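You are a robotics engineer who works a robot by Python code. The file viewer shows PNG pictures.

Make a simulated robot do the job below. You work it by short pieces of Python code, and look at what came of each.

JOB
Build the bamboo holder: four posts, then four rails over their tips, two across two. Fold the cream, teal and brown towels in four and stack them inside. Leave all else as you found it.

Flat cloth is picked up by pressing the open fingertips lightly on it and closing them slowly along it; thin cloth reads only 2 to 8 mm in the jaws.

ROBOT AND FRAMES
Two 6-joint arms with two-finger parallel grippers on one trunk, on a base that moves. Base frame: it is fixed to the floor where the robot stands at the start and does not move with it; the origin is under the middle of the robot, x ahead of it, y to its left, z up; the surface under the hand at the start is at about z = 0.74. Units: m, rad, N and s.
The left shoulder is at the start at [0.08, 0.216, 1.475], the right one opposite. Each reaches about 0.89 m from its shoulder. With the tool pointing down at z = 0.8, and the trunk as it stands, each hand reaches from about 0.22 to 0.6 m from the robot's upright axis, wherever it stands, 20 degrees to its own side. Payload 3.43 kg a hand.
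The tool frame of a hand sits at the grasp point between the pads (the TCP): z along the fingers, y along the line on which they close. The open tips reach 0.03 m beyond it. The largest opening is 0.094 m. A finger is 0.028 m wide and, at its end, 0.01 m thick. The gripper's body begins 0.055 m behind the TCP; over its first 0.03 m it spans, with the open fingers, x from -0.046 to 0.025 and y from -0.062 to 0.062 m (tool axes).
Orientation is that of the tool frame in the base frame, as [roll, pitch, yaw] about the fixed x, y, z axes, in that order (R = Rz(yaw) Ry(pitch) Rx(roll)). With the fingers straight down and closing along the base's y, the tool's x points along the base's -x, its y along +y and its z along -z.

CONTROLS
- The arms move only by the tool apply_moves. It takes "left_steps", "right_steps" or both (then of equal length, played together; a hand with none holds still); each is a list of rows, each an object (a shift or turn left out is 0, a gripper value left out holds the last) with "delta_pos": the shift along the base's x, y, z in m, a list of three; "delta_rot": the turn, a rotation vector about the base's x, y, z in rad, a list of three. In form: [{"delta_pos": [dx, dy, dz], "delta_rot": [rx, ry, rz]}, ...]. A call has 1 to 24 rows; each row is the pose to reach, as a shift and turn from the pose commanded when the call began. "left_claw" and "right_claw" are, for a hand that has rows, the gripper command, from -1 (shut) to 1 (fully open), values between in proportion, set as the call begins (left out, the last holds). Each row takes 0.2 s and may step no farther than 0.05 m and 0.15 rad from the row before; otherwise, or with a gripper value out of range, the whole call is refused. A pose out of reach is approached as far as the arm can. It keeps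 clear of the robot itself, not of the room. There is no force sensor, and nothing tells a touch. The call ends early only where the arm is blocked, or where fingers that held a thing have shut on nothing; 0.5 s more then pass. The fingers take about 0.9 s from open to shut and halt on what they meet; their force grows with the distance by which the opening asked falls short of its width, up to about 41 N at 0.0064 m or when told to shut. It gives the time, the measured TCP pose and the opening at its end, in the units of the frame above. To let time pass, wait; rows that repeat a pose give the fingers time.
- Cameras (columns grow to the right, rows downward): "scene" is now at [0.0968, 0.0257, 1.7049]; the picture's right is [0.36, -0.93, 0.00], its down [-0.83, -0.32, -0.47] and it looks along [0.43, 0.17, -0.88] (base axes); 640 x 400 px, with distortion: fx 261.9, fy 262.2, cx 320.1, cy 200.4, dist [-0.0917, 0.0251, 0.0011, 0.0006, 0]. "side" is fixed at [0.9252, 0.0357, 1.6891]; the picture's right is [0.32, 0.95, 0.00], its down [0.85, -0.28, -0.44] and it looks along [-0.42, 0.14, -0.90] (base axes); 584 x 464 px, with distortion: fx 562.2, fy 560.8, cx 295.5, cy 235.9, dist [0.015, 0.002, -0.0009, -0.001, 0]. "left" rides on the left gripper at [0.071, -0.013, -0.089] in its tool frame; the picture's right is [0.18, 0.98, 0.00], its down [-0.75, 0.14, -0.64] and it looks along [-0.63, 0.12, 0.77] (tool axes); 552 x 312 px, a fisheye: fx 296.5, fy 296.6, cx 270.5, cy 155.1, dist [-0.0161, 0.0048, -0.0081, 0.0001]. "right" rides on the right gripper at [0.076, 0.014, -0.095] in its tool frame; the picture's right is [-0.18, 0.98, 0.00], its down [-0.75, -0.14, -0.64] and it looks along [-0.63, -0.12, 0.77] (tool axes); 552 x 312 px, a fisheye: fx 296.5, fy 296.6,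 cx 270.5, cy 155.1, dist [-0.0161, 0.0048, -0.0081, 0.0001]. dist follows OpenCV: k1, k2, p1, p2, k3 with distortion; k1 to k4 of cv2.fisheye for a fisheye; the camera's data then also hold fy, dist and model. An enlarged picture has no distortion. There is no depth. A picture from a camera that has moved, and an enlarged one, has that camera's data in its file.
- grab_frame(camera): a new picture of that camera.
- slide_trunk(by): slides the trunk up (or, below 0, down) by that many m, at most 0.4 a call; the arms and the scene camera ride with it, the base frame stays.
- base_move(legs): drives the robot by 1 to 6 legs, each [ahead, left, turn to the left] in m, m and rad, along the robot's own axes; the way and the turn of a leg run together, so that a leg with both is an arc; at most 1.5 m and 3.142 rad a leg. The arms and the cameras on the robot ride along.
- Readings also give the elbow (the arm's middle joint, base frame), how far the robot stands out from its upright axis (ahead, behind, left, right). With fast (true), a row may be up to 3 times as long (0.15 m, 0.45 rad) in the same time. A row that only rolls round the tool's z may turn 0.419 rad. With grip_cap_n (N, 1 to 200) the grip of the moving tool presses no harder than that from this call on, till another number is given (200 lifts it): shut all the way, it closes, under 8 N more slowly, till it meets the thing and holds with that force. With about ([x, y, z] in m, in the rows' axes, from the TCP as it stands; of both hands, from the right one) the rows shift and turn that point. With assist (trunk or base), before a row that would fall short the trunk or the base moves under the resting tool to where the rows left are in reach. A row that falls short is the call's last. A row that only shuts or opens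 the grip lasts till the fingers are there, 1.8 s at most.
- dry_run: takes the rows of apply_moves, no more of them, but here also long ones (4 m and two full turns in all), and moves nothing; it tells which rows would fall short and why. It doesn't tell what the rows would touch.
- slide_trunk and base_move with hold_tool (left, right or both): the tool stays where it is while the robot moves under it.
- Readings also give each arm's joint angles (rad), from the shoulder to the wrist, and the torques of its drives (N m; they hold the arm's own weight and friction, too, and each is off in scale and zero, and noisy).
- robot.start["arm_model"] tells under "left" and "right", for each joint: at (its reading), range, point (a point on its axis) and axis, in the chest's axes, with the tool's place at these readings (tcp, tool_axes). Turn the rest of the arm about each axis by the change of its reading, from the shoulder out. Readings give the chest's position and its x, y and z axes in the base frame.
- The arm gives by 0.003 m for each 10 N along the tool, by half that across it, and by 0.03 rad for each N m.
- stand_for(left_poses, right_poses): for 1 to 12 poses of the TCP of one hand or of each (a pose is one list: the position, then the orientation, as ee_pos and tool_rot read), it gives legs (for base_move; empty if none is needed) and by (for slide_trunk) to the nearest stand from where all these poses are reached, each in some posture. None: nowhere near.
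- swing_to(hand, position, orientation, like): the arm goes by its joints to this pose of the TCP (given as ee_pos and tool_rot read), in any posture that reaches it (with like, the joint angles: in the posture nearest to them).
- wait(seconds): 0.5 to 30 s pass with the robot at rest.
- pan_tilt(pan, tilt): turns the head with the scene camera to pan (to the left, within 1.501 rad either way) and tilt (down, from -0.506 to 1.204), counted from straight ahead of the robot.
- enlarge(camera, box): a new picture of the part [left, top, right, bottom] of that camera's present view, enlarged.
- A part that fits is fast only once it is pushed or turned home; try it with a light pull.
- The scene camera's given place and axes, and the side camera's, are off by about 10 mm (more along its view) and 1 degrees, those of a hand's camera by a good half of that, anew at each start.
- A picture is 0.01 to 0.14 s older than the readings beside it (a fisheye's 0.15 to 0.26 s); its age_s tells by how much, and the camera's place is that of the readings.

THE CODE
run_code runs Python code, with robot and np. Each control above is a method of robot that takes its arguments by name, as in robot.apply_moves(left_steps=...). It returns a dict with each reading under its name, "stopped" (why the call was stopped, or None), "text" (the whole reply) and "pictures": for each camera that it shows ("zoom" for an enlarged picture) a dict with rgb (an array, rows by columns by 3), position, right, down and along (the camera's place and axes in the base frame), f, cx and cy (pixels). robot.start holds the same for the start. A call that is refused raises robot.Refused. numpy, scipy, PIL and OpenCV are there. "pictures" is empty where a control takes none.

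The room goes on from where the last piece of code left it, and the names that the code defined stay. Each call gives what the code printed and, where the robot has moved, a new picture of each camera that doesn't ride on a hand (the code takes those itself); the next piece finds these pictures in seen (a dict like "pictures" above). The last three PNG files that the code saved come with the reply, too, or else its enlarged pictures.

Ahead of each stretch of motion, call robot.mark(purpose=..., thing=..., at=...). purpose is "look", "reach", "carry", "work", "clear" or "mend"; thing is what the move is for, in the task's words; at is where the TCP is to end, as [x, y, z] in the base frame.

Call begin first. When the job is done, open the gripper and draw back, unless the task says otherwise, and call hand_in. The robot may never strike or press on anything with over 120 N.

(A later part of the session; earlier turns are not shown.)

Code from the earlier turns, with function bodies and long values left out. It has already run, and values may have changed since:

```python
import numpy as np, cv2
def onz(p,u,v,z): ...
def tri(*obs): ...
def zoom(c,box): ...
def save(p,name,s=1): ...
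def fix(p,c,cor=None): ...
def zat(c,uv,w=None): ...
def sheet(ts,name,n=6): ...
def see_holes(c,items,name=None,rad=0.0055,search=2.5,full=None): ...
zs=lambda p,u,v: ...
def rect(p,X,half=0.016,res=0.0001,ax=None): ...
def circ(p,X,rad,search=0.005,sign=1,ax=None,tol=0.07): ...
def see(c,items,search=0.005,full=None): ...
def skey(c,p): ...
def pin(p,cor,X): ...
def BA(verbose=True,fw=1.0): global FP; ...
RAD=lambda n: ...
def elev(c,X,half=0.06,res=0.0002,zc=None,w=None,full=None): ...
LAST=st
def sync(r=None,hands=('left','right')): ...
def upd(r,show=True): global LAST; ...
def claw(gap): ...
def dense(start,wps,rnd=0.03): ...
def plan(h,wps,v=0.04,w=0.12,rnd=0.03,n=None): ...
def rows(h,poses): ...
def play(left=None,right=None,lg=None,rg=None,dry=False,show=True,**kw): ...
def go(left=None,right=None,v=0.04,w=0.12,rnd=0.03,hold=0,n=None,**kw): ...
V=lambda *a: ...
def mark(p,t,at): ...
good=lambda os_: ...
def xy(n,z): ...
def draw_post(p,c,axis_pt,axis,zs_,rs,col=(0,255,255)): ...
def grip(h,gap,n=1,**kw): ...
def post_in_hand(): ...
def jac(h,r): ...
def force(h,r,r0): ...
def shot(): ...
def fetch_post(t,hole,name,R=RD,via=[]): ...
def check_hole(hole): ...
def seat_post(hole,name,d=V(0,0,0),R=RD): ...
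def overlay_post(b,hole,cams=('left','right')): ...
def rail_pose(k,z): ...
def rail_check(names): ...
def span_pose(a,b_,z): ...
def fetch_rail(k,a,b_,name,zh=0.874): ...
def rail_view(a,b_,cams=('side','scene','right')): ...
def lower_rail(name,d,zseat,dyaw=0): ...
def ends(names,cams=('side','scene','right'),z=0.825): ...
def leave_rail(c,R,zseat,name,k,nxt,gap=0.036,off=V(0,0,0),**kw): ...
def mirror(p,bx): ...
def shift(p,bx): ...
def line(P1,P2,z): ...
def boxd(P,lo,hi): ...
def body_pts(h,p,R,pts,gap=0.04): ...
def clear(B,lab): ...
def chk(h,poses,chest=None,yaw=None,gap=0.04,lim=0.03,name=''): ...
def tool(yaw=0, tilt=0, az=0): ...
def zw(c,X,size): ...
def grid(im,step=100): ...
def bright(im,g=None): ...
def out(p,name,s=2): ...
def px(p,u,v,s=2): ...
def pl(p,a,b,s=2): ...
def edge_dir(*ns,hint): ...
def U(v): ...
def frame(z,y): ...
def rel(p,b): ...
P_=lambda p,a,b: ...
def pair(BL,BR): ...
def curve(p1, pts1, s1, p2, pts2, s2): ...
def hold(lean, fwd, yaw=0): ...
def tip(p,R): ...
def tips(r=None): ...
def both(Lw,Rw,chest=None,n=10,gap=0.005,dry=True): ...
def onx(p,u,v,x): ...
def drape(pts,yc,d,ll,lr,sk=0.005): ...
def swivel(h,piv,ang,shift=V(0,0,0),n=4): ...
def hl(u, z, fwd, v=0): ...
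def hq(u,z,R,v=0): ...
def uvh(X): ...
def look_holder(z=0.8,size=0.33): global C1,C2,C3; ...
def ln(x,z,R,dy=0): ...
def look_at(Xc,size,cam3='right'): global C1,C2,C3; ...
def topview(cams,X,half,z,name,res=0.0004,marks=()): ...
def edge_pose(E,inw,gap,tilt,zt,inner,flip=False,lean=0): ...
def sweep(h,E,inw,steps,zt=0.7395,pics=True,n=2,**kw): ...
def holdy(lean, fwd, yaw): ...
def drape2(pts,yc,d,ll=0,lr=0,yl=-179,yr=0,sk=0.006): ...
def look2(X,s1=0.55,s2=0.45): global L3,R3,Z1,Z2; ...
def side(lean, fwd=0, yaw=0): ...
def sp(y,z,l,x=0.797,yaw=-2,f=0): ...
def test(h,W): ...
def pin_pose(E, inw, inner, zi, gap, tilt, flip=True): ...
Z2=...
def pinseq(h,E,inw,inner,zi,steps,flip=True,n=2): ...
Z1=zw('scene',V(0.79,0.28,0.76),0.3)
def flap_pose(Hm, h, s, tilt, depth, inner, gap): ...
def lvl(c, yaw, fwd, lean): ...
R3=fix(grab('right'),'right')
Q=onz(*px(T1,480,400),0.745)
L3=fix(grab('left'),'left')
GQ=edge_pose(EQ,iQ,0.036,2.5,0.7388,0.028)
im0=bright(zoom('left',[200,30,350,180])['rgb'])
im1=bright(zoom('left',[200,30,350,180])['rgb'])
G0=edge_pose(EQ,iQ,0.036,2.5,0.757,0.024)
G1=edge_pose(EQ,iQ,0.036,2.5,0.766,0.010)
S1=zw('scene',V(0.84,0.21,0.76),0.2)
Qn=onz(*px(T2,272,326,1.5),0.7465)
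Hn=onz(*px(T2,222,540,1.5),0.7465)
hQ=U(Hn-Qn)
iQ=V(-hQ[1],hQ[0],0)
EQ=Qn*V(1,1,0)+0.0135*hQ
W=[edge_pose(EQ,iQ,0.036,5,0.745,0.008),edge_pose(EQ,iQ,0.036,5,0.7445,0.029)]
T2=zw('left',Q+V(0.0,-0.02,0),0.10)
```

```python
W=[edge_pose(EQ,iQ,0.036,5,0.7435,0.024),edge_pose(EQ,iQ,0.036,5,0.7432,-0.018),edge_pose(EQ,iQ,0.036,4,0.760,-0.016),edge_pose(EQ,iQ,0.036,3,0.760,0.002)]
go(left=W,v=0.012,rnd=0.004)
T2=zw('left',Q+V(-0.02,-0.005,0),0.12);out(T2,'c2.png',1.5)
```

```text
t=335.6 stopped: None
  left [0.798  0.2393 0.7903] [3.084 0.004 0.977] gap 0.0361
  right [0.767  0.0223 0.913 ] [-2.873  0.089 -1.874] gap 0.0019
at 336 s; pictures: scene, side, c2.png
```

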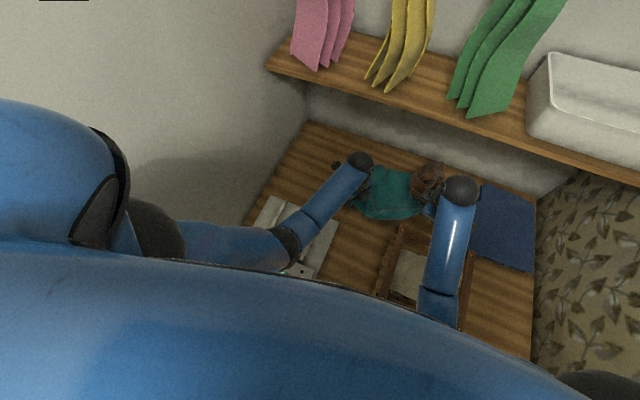

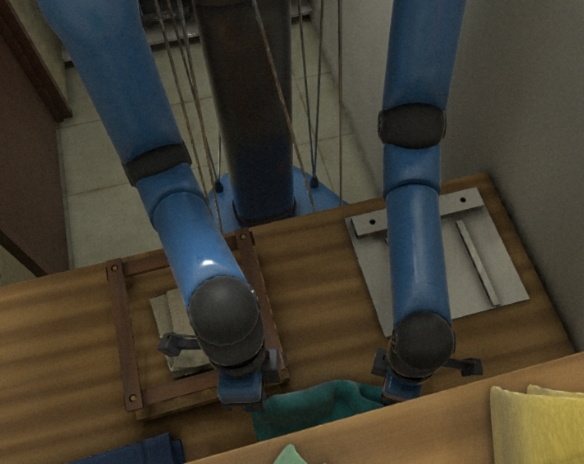

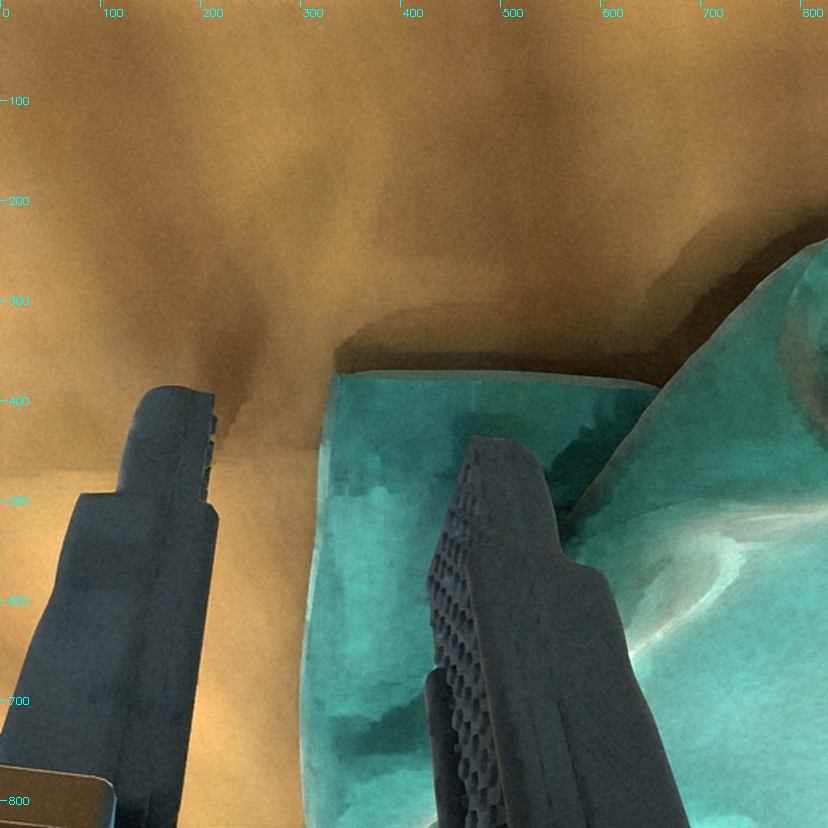

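```python
Qn=onz(*px(T2,333,374,1.5),0.746);Hn=onz(*px(T2,310,580,1.5),0.746);hQ=U(Hn-Qn);iQ=V(-hQ[1],hQ[0],0);print(Qn,hQ)
for p,q,z in [(T2,(665,387),0.752),(T2,(610,460),0.752),(T2,(562,530),0.752)]:
    X=onz(*px(p,*q,1.5),z)-Qn;print('lip along %.3f in %.3f'%(X@hQ,X@iQ))
S1=zw('scene',V(0.83,0.21,0.76),0.2);out(S1,'c1.png',1.5)
```

```text
[0.8041 0.2495 0.746 ] [-0.4858 -0.8741  0.    ]
lip along -0.004 in 0.050
lip along 0.009 in 0.045
lip along 0.023 in 0.041
at 336 s; pictures: c1.png
```

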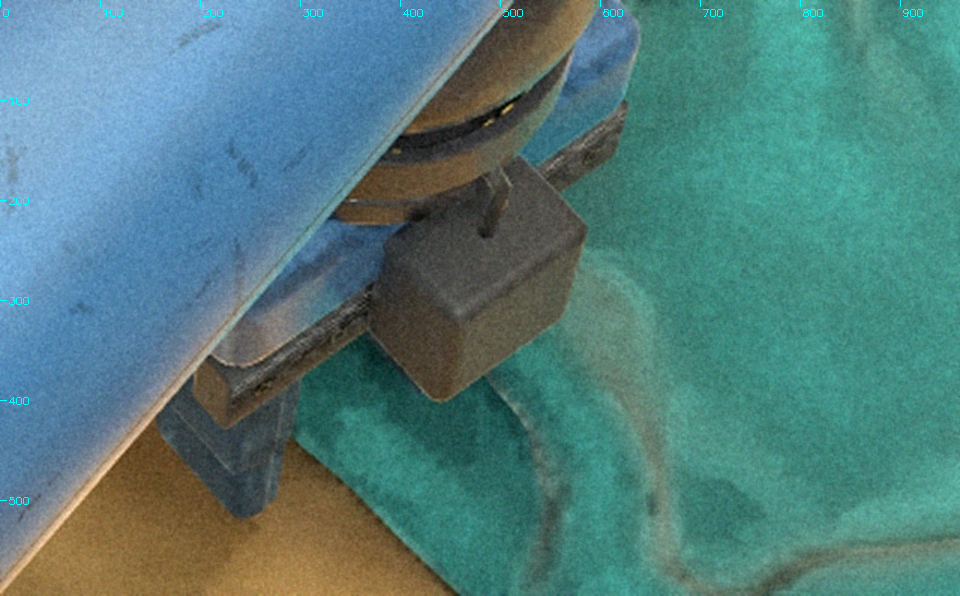

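```python
EQ=Qn*V(1,1,0)+0.0125*hQ
GQ=edge_pose(EQ,iQ,0.036,3,0.739,0.028)
mark('reach','teal towel',GQ[0])
go(left=[(GQ[0]+V(0,0,0.017),GQ[1]),GQ],n=4,rnd=0.003,show=False);e=np.array(LAST['left_ee_pos'])-GQ[0];print(e);im0=bright(zoom('left',[200,30,350,180])['rgb'])
if e[2]<0.004:
    sweep('left',EQ,iQ,[(0.020,4,0.020)],zt=0.739,pics=False,n=3)
im1=bright(zoom('left',[200,30,350,180])['rgb'])
save(np.hstack([im0,im1]),'c3.png')
```

```text
[-0.0006  0.0005  0.0039]
0.02 0.0205 [ 0.0027 -0.0015  0.0044]
at 338 s; pictures: scene, side, c3.png
```

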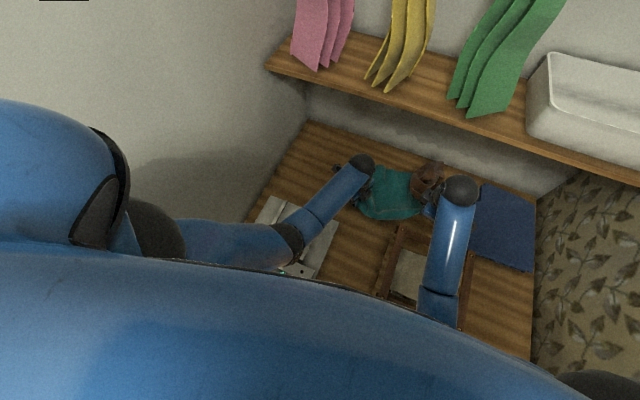

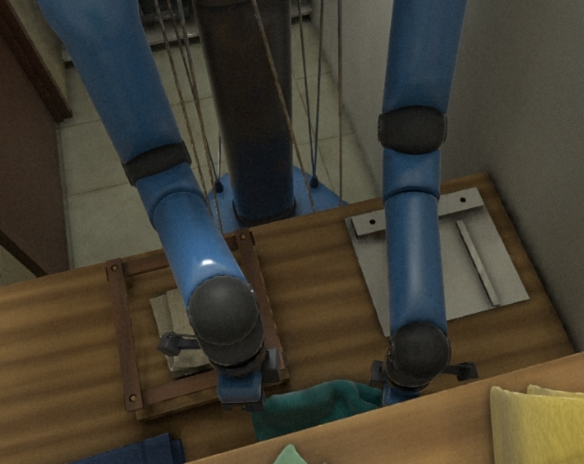

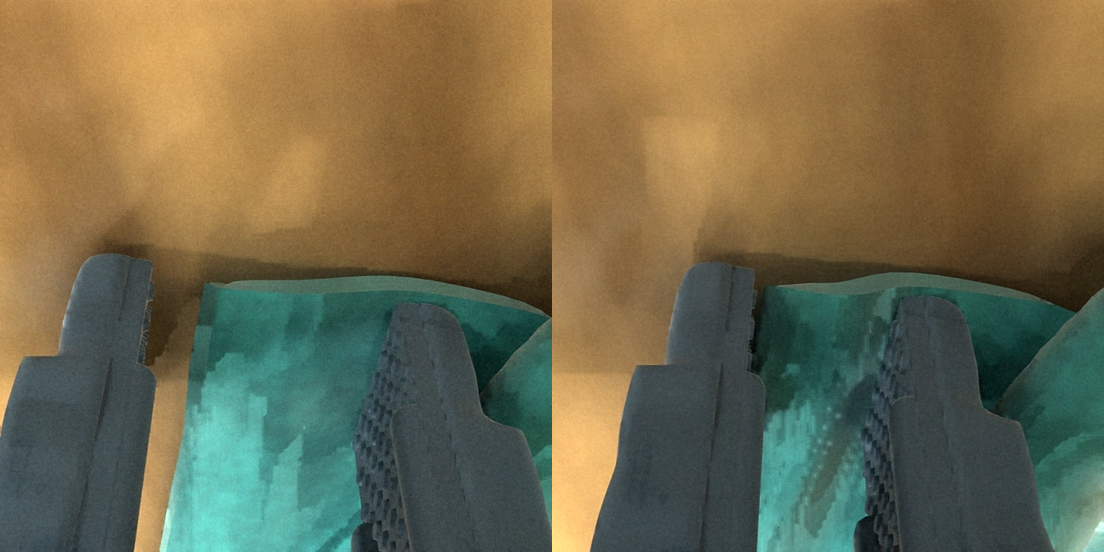

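```python
sweep('left',EQ,iQ,[(0,6,0.015)],zt=0.7395,pics=False,n=3);im0=bright(zoom('left',[200,30,350,180])['rgb'])
save(im0,'c3.png');print(tips())
```

```text
0 0.0055 [ 0.0023 -0.0009  0.0042]
{'left': array([0.8095, 0.2324, 0.7448]), 'right': array([0.7746, 0.0223, 0.8845])}
at 339 s; pictures: scene, side, c3.png
```

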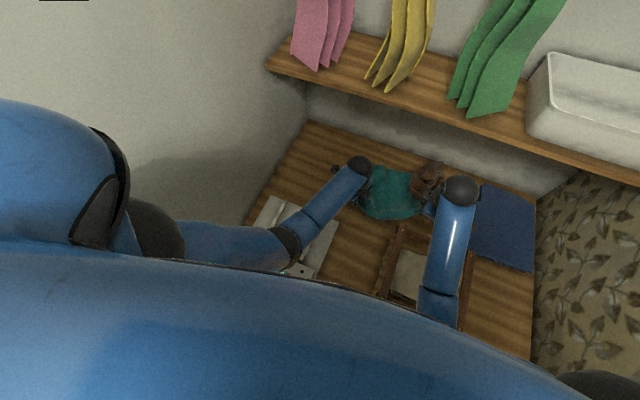

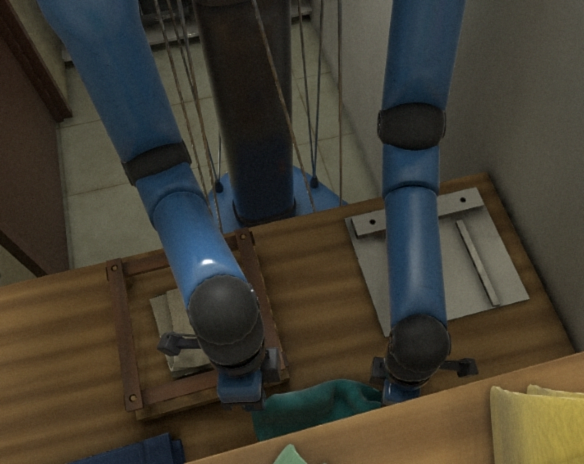

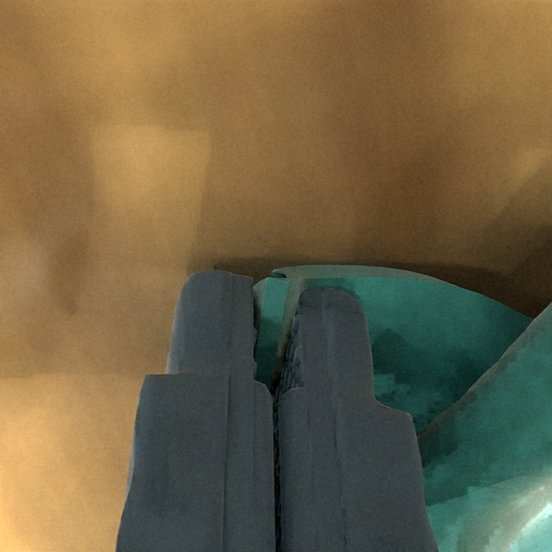

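```python
mark('work','teal towel',V(0.71,0.44,1.07))
r=robot.slide_trunk(by=0.07);upd(r);sync()
La,Ra=drape2([(0.775,0.965,18)],0.20,0.245,ll=0,lr=0,yl=-195,yr=-10)
Lb,Rb=drape2([(0.72,1.05,27)],0.314,0.252,ll=2,lr=0,yl=-182,yr=-3)
Lw=La+Lb;Rw=Ra+Rb
PL=plan('left',Lw,n=20);PR=plan('right',Rw,n=20)
print([round(float(np.linalg.norm(a[0]+0.03*a[1][:,2]-b[0]-0.03*b[1][:,2])),3) for a,b in zip(PL,PR)])
ok=both(Lw,Rw)
```

```text
t=340.2 stopped: None
  left [0.804  0.2353 0.8393] [3.033 0.003 1.065] gap 0.0045
  right [0.7665 0.0222 0.9823] [-2.873  0.089 -1.874] gap 0.0019
[0.253, 0.245, 0.237, 0.229, 0.223, 0.218, 0.214, 0.212, 0.21, 0.21, 0.212, 0.215, 0.22, 0.225, 0.229, 0.234, 0.239, 0.244, 0.25, 0.252]
 left ik err 0.000 q end [ 0.09 -0.03  0.    2.4   0.   -1.9  -1.68] {'lwall': (0.023, 'cam')}
 right ik err 0.000 q end [-0.68  0.13  0.    2.21 -0.31 -1.94 -1.02] {}
  arms apart 0.103 at 4
every row is in reach
at 341 s; pictures: scene, side
```

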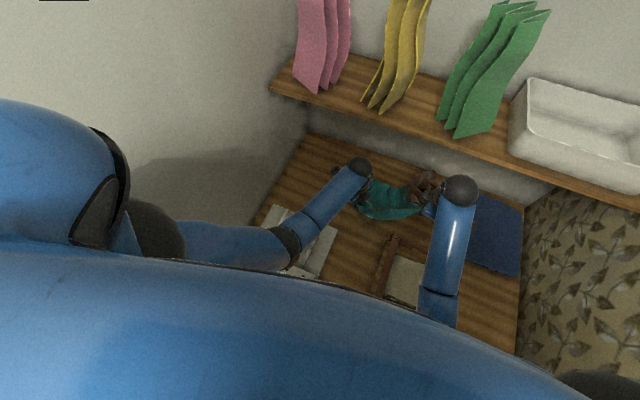

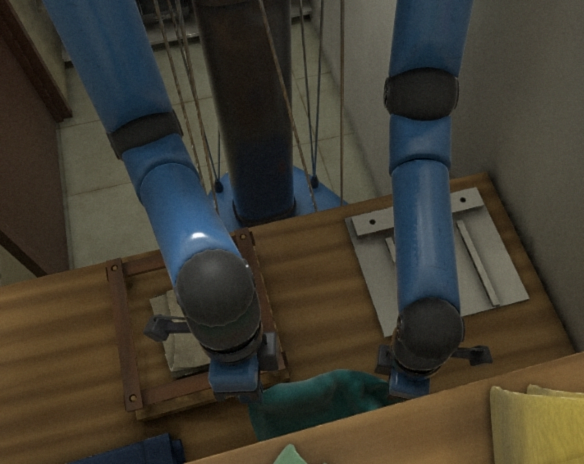

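```python
go(left=Lw,right=Rw,v=0.028)
robot.wait(seconds=0.5) if False else None
look2(V(0.73,0.31,0.90),0.6,0.48)
```

```text
t=343.8 stopped: None
  left [0.7127 0.4393 1.077 ] [ 2.672 -0.047  1.553] gap 0.0044
  right [0.7009 0.1877 1.0772] [-2.674  0.023 -1.618] gap 0.0019
{'left': array([0.7263, 0.4403, 1.0503]), 'right': array([0.7144, 0.1877, 1.0504])}
at 346 s; pictures: scene, side, c1.png, c2.png, c3.png
```

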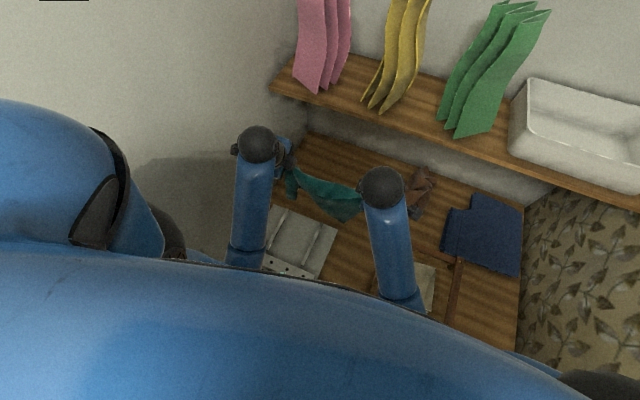

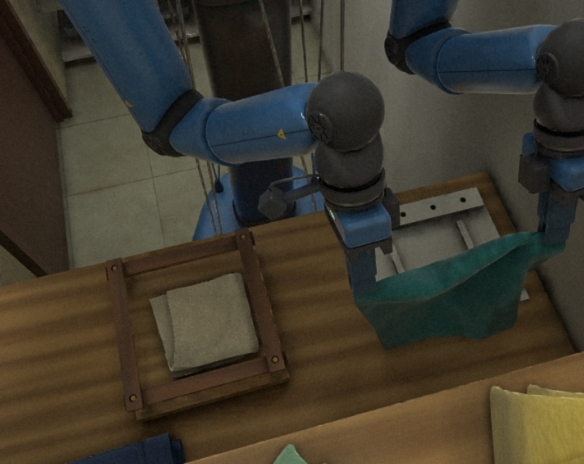

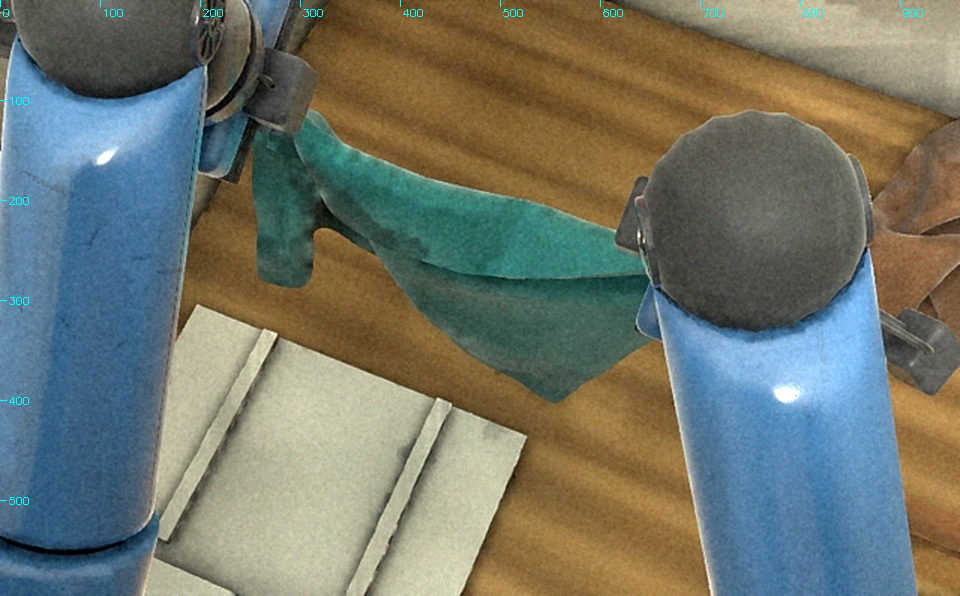

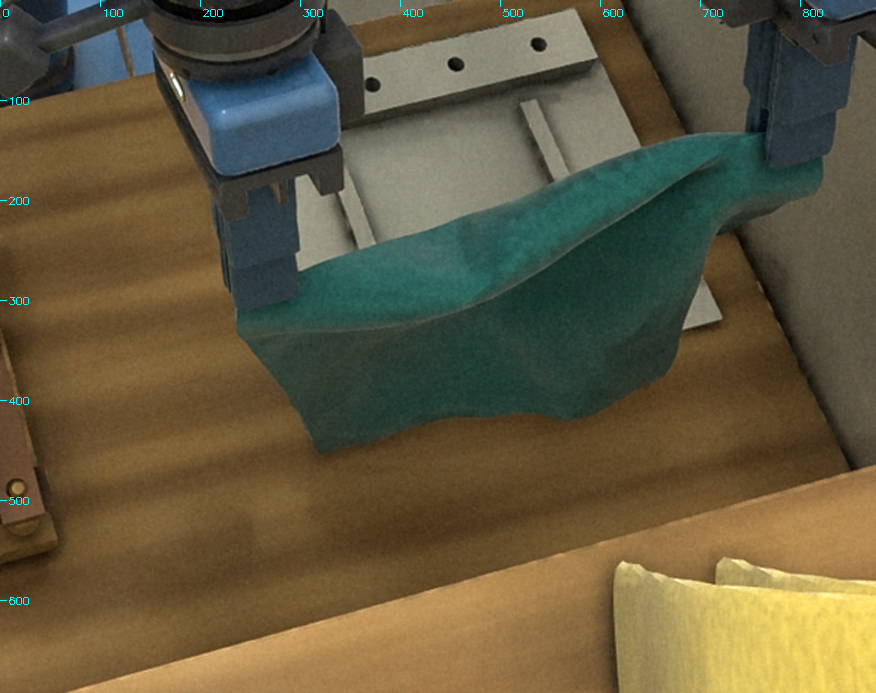

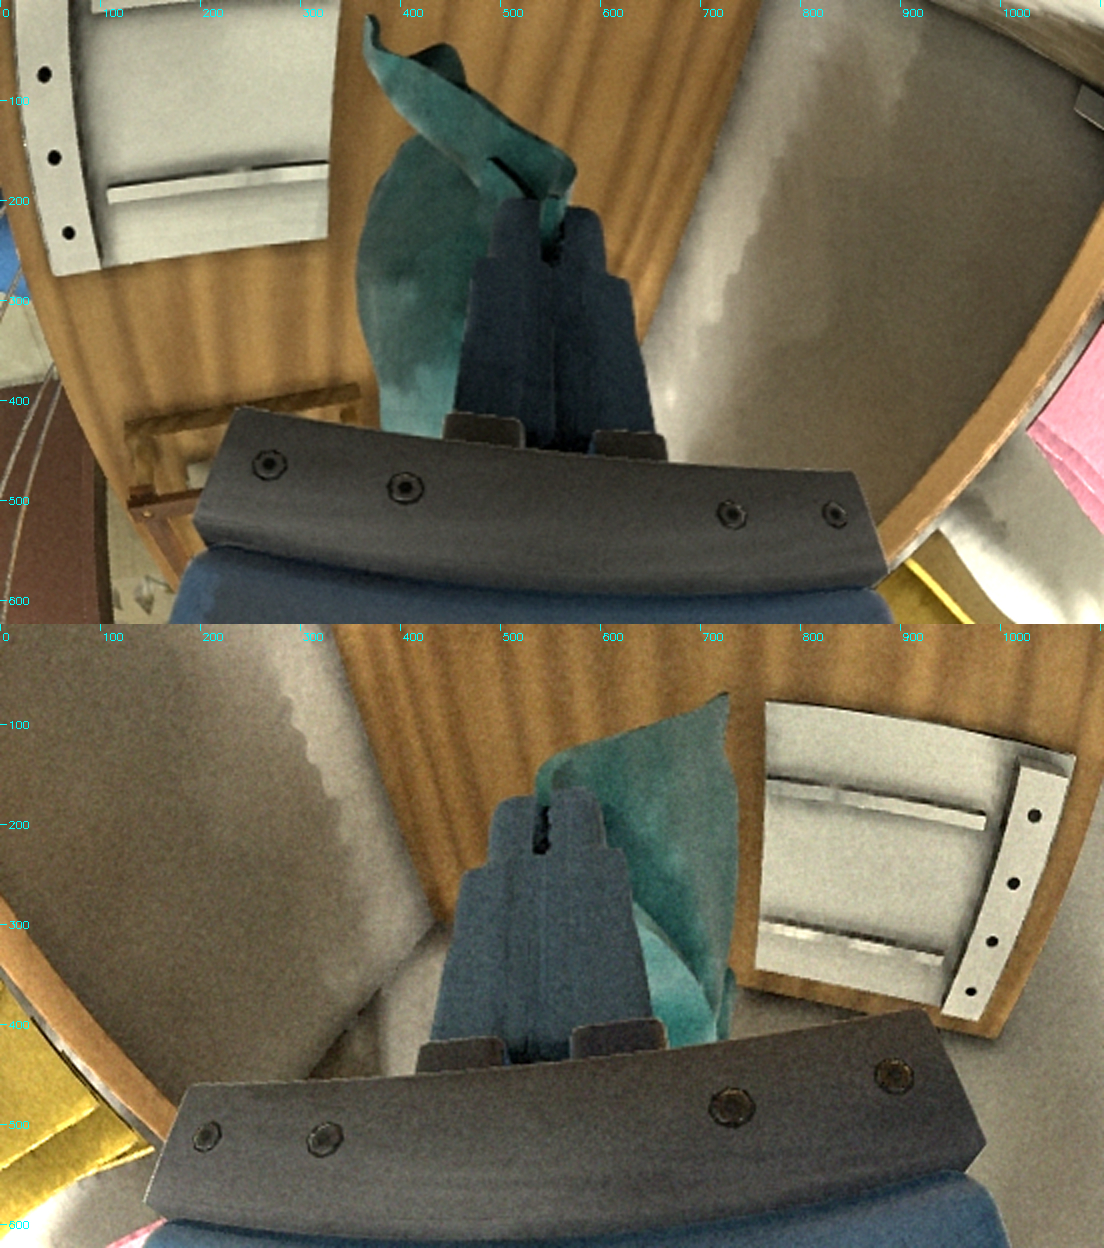

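```python
print('R',tri(px(Z1,555,403,1.5),px(Z2,322,452,1.5),px(R3,727,68)))
print('S',tri(px(Z1,262,280,1.5),px(L3,370,17)),tri(px(Z1,305,287,1.5),px(L3,445,45)))
print('b',onz(*px(Z2,575,420,1.5),0.745),onz(*px(Z2,670,372,1.5),0.745))
z=zoom('left',[160,0,320,160]);out(z,'c3.png',1.5)
T1=zw('scene',V(0.74,0.42,0.93),0.3);out(T1,'c1.png',1.5)
T2=zw('side',V(0.73,0.41,0.98),0.2);out(T2,'c2.png',1.5)
```

```text
R (array([0.7346, 0.2507, 0.7684]), [0.001, 0.0018, 0.0027])
S (array([0.7205, 0.4636, 0.8471]), [0.0011, 0.0011]) (array([0.7587, 0.4419, 0.8144]), [0.018, 0.018])
b [0.7595 0.4139 0.745 ] [0.7504 0.4843 0.745 ]
at 348 s; pictures: c3.png, c1.png, c2.png
```

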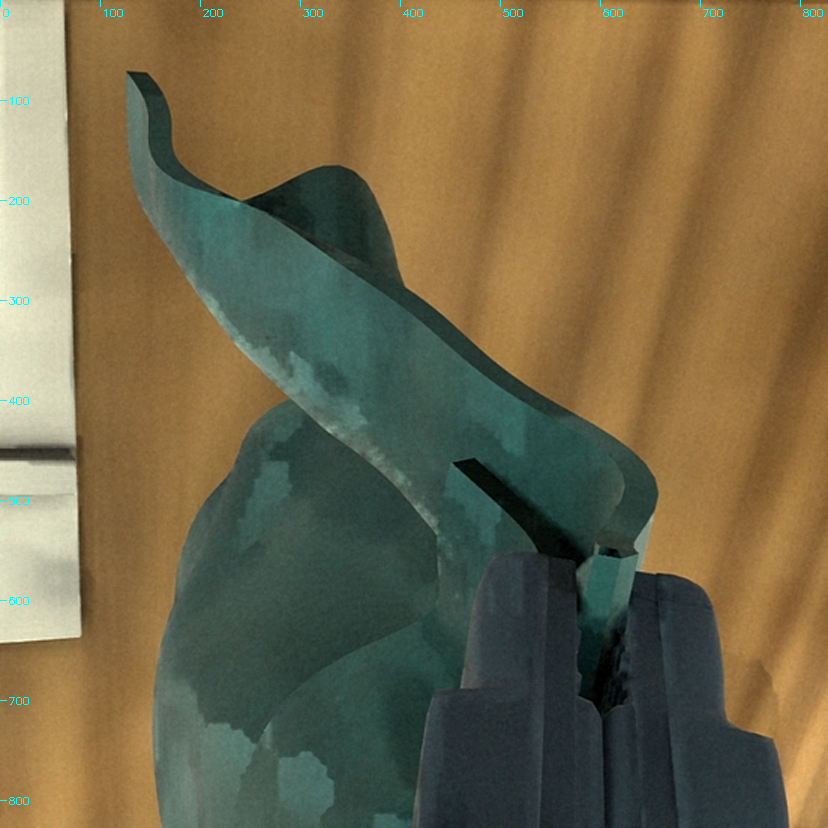

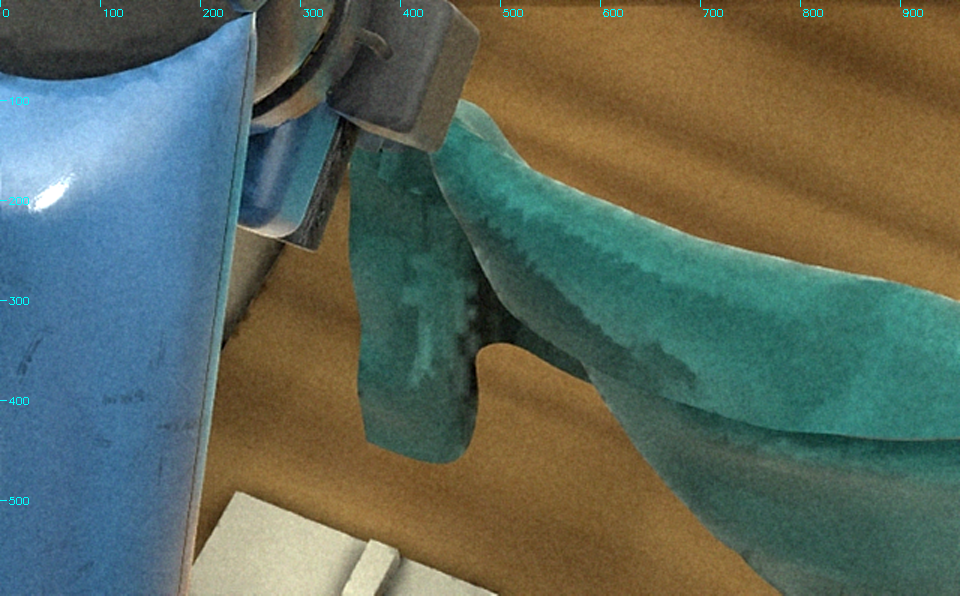

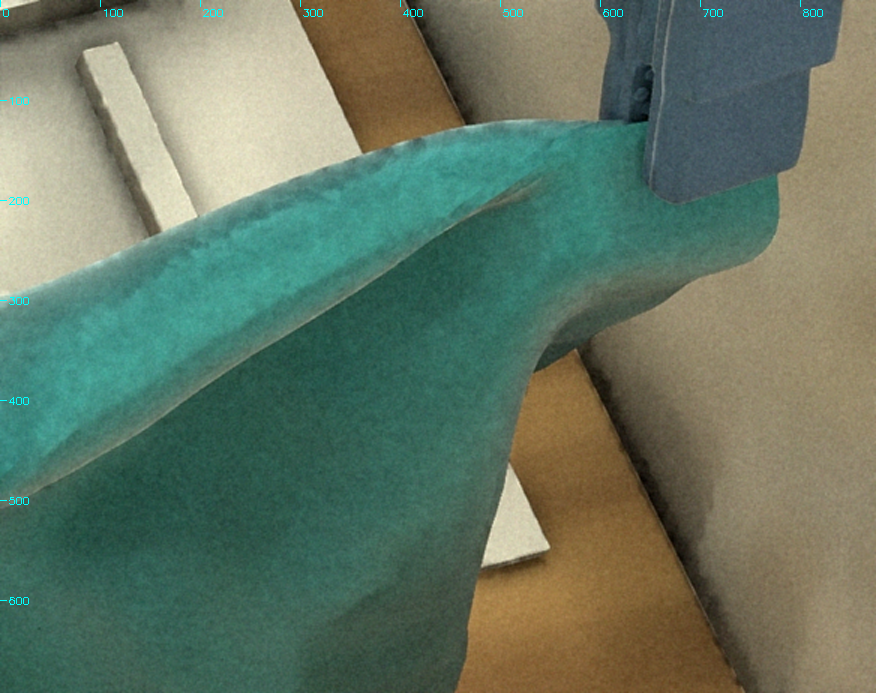

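```python
def lp(x,y,z,f,l=0,yaw=-182): return tip((x,y,z),holdy(l,f,yaw))
def rp(x,y,z,f,l=0,yaw=-3): return tip((x,y,z),holdy(l,f,yaw))
Lw=[lp(0.805,0.435,1.01,25,2),lp(0.805,0.435,0.935,20,2),lp(0.78,0.435,0.85,10,2),lp(0.768,0.435,0.785,3,2)]
Rw=[rp(0.795,0.19,1.035,27),rp(0.79,0.19,0.96,22),rp(0.772,0.195,0.885,14),rp(0.762,0.198,0.825,10)]
if both(Lw,Rw,n=20):
    mark('mend','teal towel',Lw[-1][0])
    go(left=Lw,right=Rw,v=0.026)
look2(V(0.79,0.36,0.77),0.45,0.4)
```

```text
left ik err 0.000 q end [ 0.05  0.16  0.    1.38 -0.03 -1.48 -1.65] {'lwall': (0.023, 'cam')}
 right ik err 0.000 q end [-0.54  0.23  0.    1.4  -0.09 -1.47 -0.99] {}
  arms apart 0.125 at 19
every row is in reach
t=350.8 stopped: None
  left [0.7657 0.434  0.8151] [ 3.084 -0.037  1.539] gap 0.0043
  right [0.7561 0.1979 0.8557] [-2.967  0.005 -1.618] gap 0.0019
{'left': array([0.7675, 0.4351, 0.7852]), 'right': array([0.7613, 0.1978, 0.8262])}
at 351 s; pictures: scene, side, c1.png, c2.png, c3.png
```

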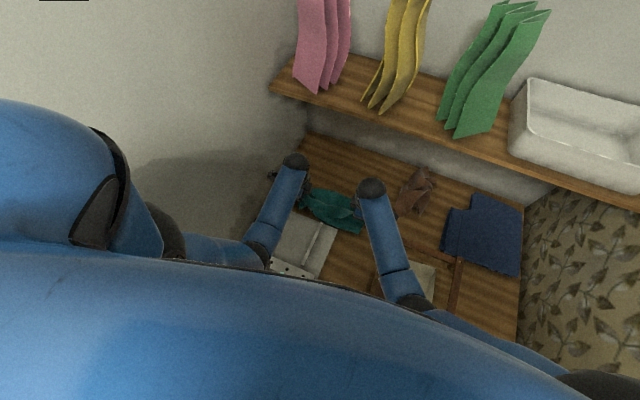

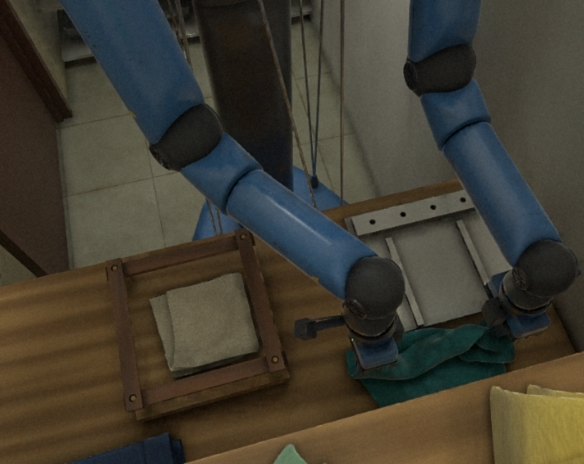

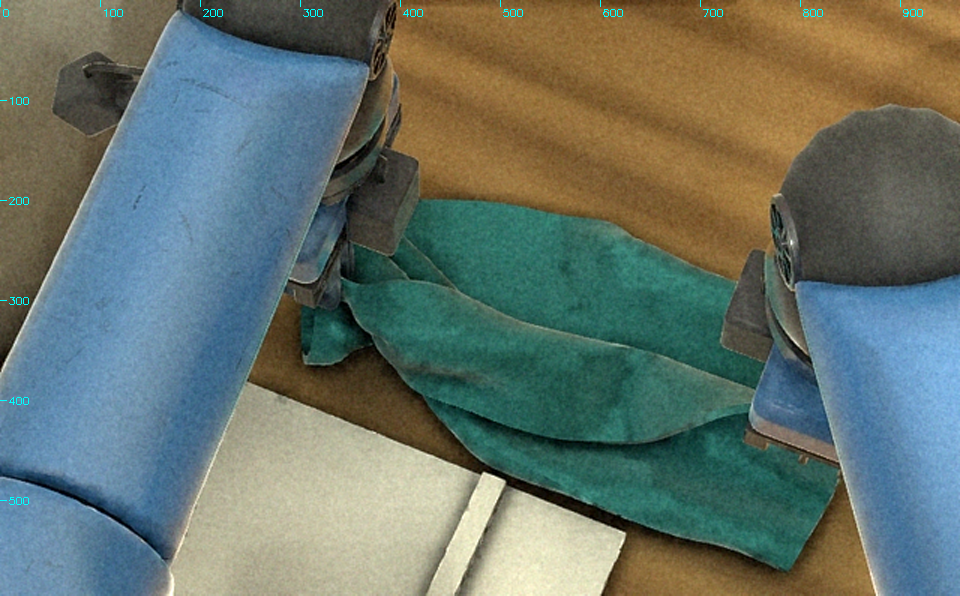

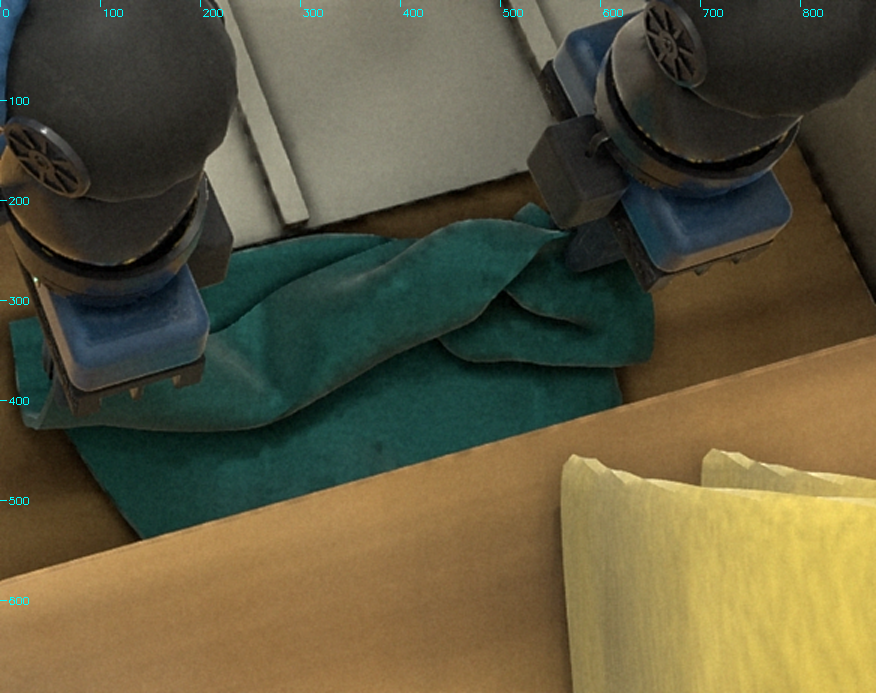

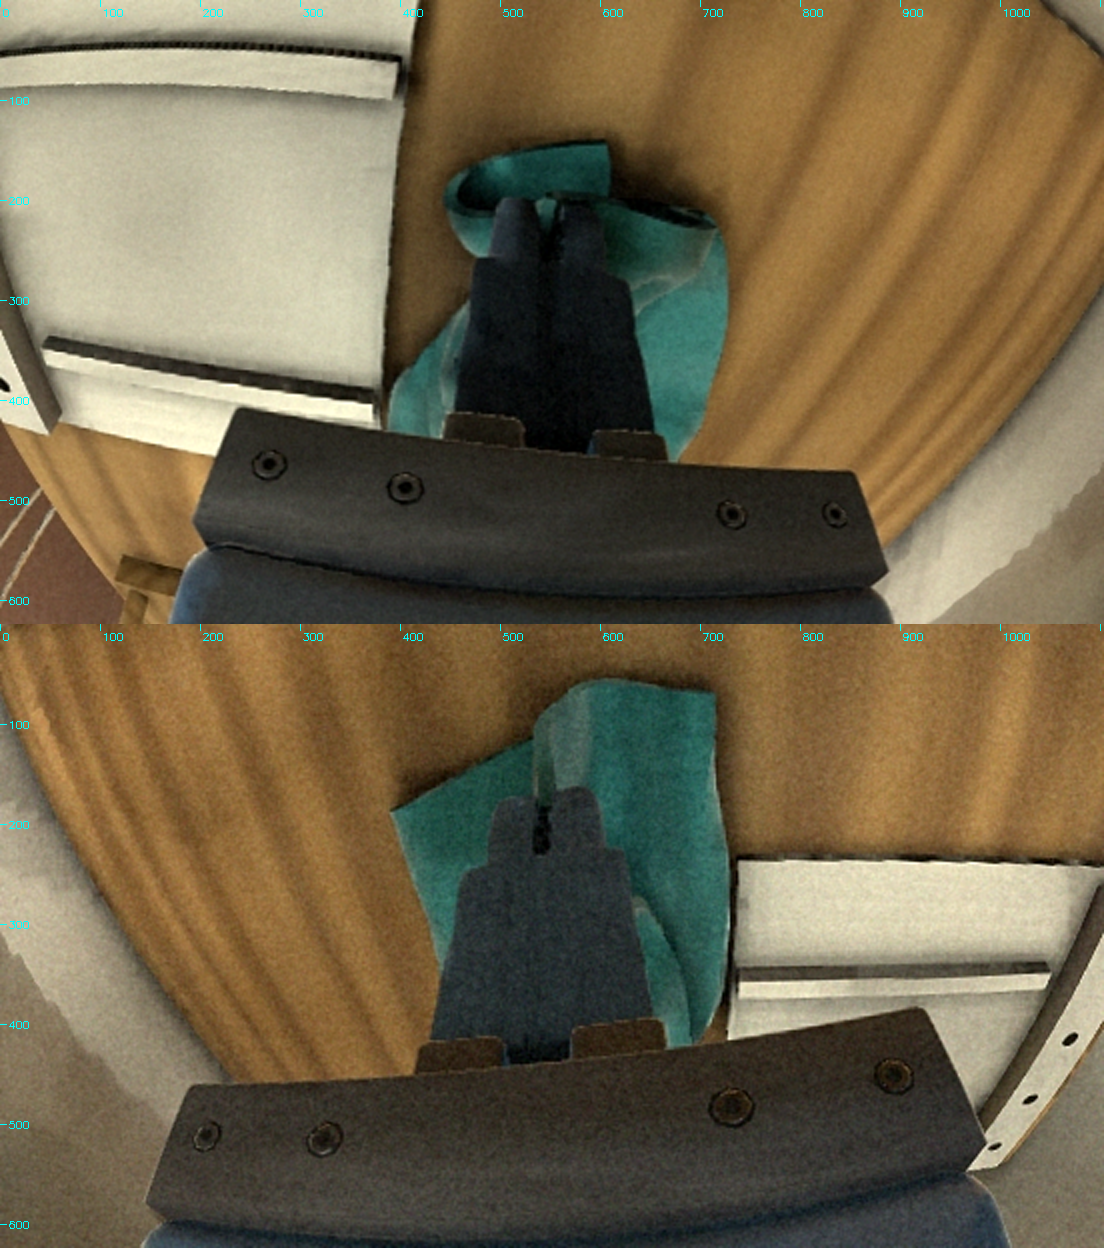

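```python
z=zoom('left',[200,40,370,210]);out(z,'c3.png',1.5)
T1=zw('scene',V(0.76,0.41,0.77),0.2);out(T1,'c1.png',1.5)
T2=zw('side',V(0.76,0.40,0.77),0.18);out(T2,'c2.png',1.5)
```

```text
at 351 s; pictures: c3.png, c1.png, c2.png
```

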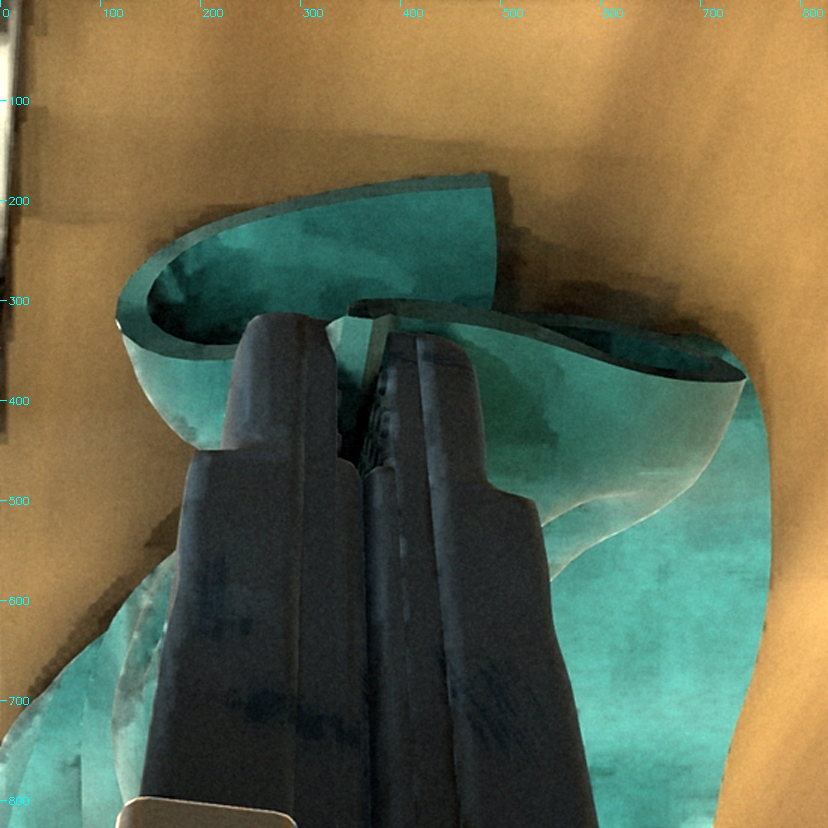

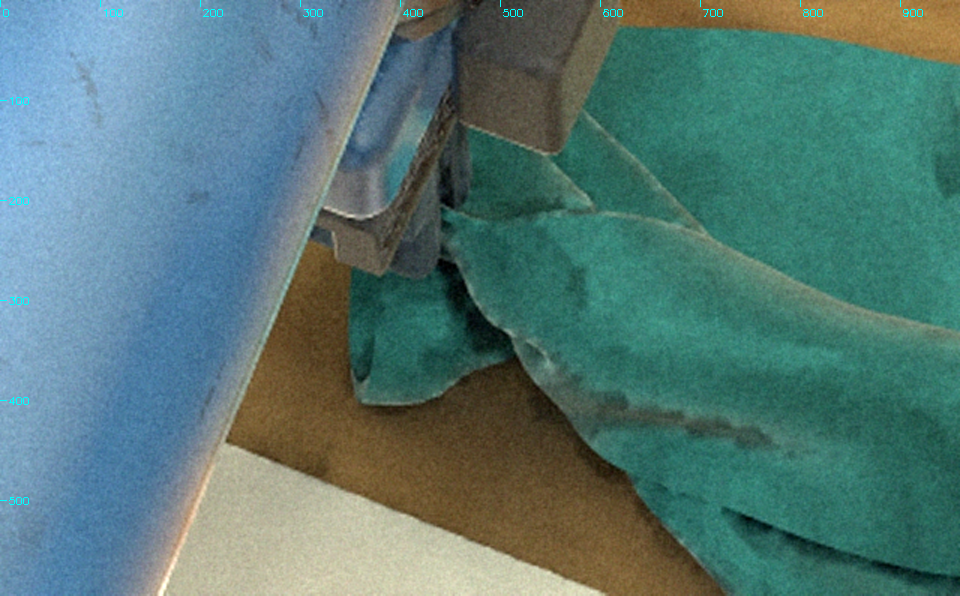

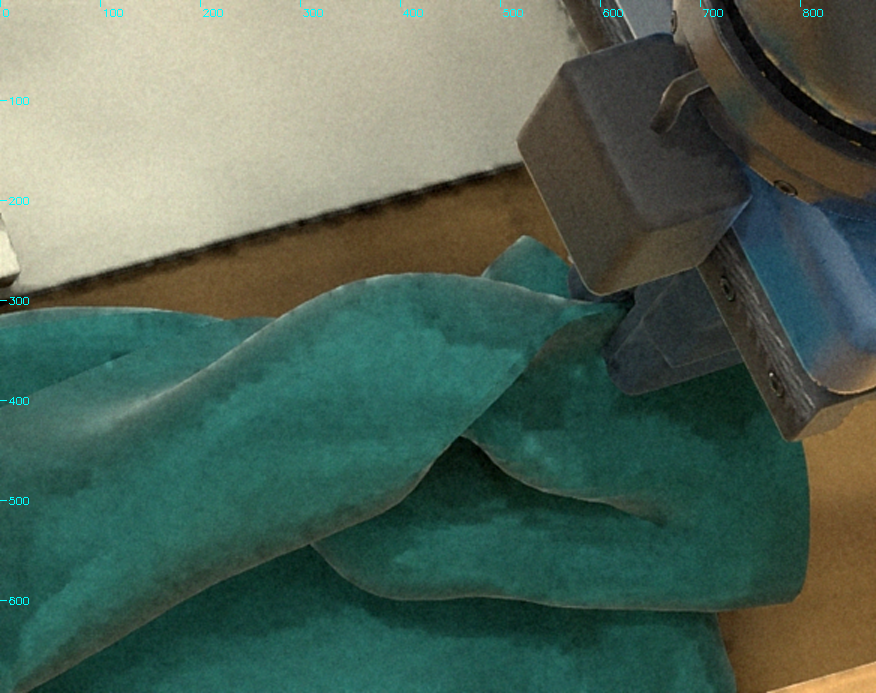

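```python
zl=fix(z,'left')
S_=onz(*px(zl,488,178,1.5),0.745);NF=tri(px(zl,118,322,1.5),px(T1,360,402,1.5));FF=tri(px(zl,746,378,1.5),px(T2,800,598,1.5));print(S_,NF,FF,tips())
print('R',onz(*px(R3,390,186),0.745),tri(px(R3,713,68),px(Z1,787,570,1.5),px(Z2,10,322,1.5)),tri(px(R3,585,57),px(Z2,25,428,1.5)))
z2=zoom('right',[170,10,390,230]);out(z2,'c3.png',1.5)
T1=zw('scene',V(0.76,0.31,0.78),0.36);out(T1,'c1.png',2)
```

```text
[0.7864 0.4522 0.745 ] (array([0.7376, 0.4306, 0.7567]), [0.0001, 0.0001]) (array([0.8218, 0.4404, 0.7711]), [0.0019, 0.0019]) {'left': array([0.7675, 0.4351, 0.7852]), 'right': array([0.7613, 0.1978, 0.8262])}
R [0.8534 0.2212 0.745 ] (array([0.7169, 0.1893, 0.7528]), [0.0009, 0.0004, 0.0007]) (array([0.7604, 0.1817, 0.7431]), [0.0004, 0.0004])
at 351 s; pictures: c3.png, c1.png
```

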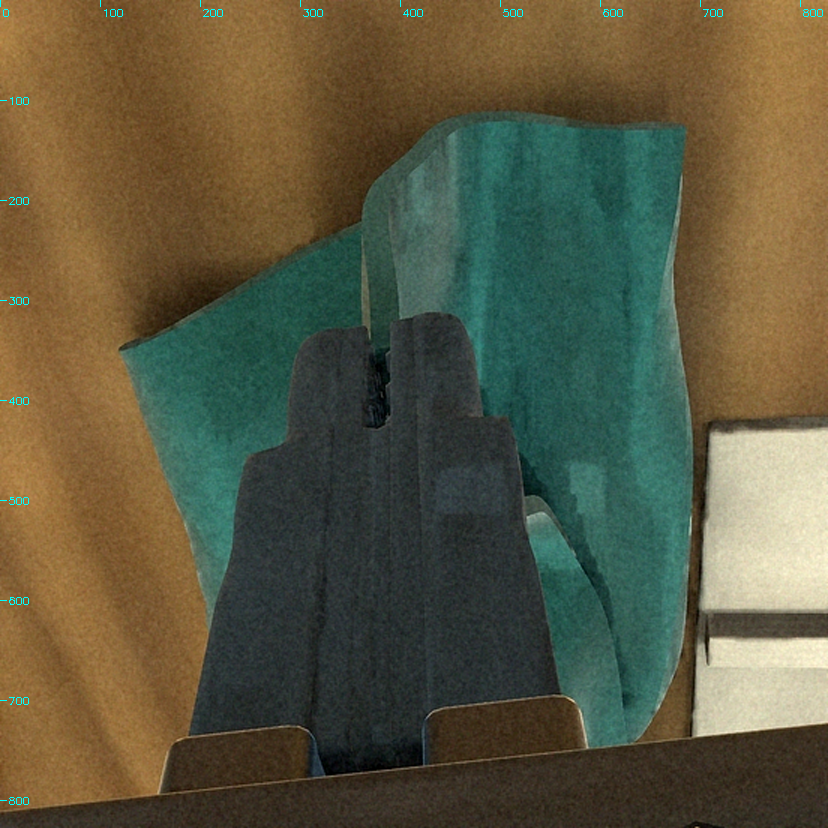

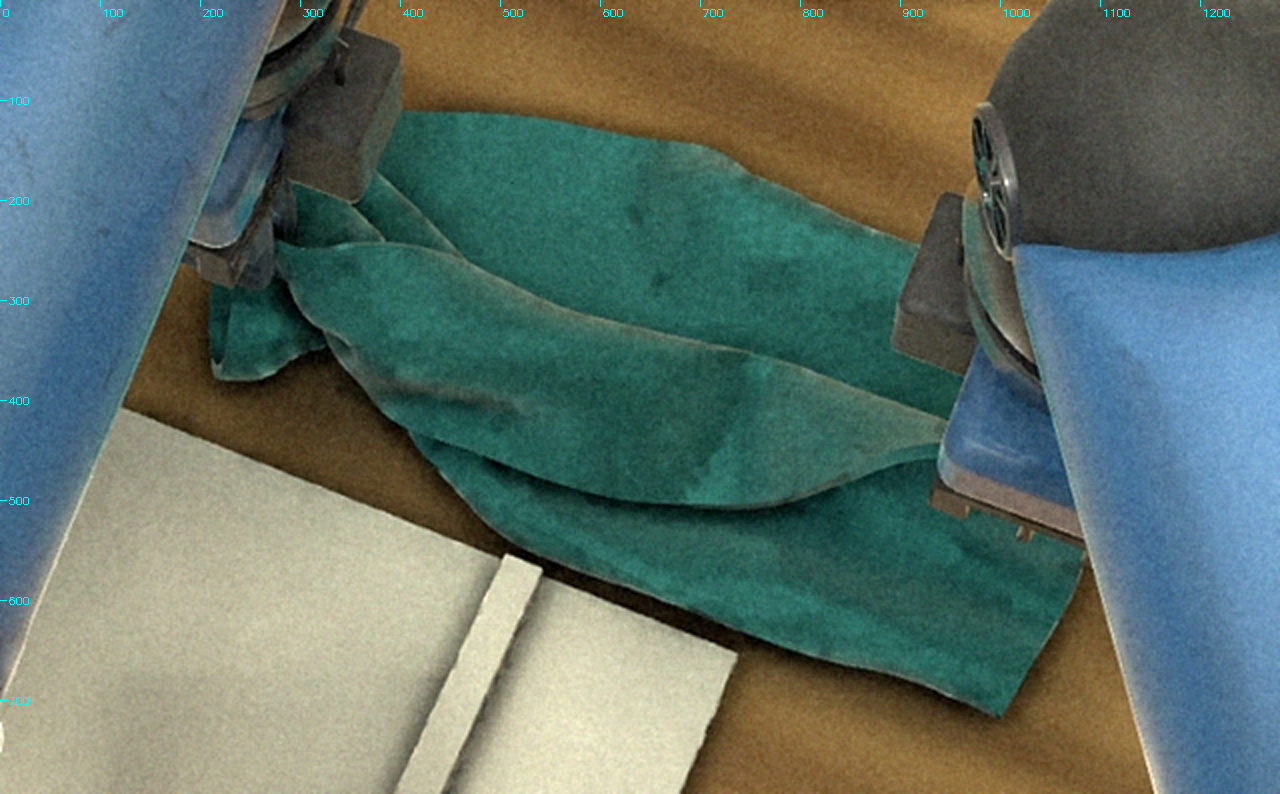

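```python
T=tips()
pts_=[((300,300),0.772),((330,335),0.765),((380,400),0.76),((410,425),0.76),((550,485),0.765),((700,508),0.775),((800,497),0.79),((900,455),0.812)]
PP=np.array([T['left']]+[onz(*px(T1,*q),z_) for q,z_ in pts_]+[T['right']]);print(PP.round(3));print(np.cumsum(np.linalg.norm(np.diff(PP,axis=0),axis=1)).round(3))
zr=fix(z2,'right')
curve(zr,[(530,497),(570,545),(605,620),(622,700)],1.5,T1,[(330,335),(380,400),(410,425),(550,485),(700,508),(800,497),(900,455),(940,440)],2)
curve(zl,[(172,560),(135,630),(115,700),(125,790)],1.5,T1,[(280,245),(300,300),(330,335),(380,400),(410,425),(550,485),(700,508)],2)
T1b=zw('scene',V(0.74,0.375,0.765),0.16);out(T1b,'c1.png',2)
z3=zoom('left',[170,110,300,240]);out(z3,'c3.png',1.5)
```

```text
[[0.767 0.435 0.785]
 [0.762 0.414 0.772]
 [0.758 0.403 0.765]
 [0.746 0.384 0.76 ]
 [0.741 0.373 0.76 ]
 [0.735 0.328 0.765]
 [0.739 0.285 0.775]
 [0.745 0.259 0.79 ]
 [0.756 0.237 0.812]
 [0.761 0.198 0.826]]
[0.025 0.039 0.063 0.074 0.12  0.164 0.194 0.228 0.27 ]
   (530, 497) [0.761  0.2984 0.7193] [0.0, 0.0] [670. 503.]
   (570, 545) [0.7471 0.2876 0.7546] [0.0001, 0.0001] [697. 508.]
   (605, 620) [0.7395 0.3045 0.7653] [0.0, 0.0] [635. 498.]
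   (622, 700) [0.7378 0.3405 0.7614] [0.0, 0.0] [512. 469.]
   (172, 560) [0.7488 0.3858 0.7516] [0.0009, 0.0009] [379. 399.]
   (135, 630) [0.7434 0.383  0.7656] [0.0003, 0.0003] [379. 399.]
   (115, 700) [0.7413 0.3887 0.7867] [0.0, 0.0] [355. 368.]
   (125, 790) [0.7439 0.4061 0.8188] [0.0001, 0.0001] [296. 288.]
at 351 s; pictures: c1.png, c3.png
```

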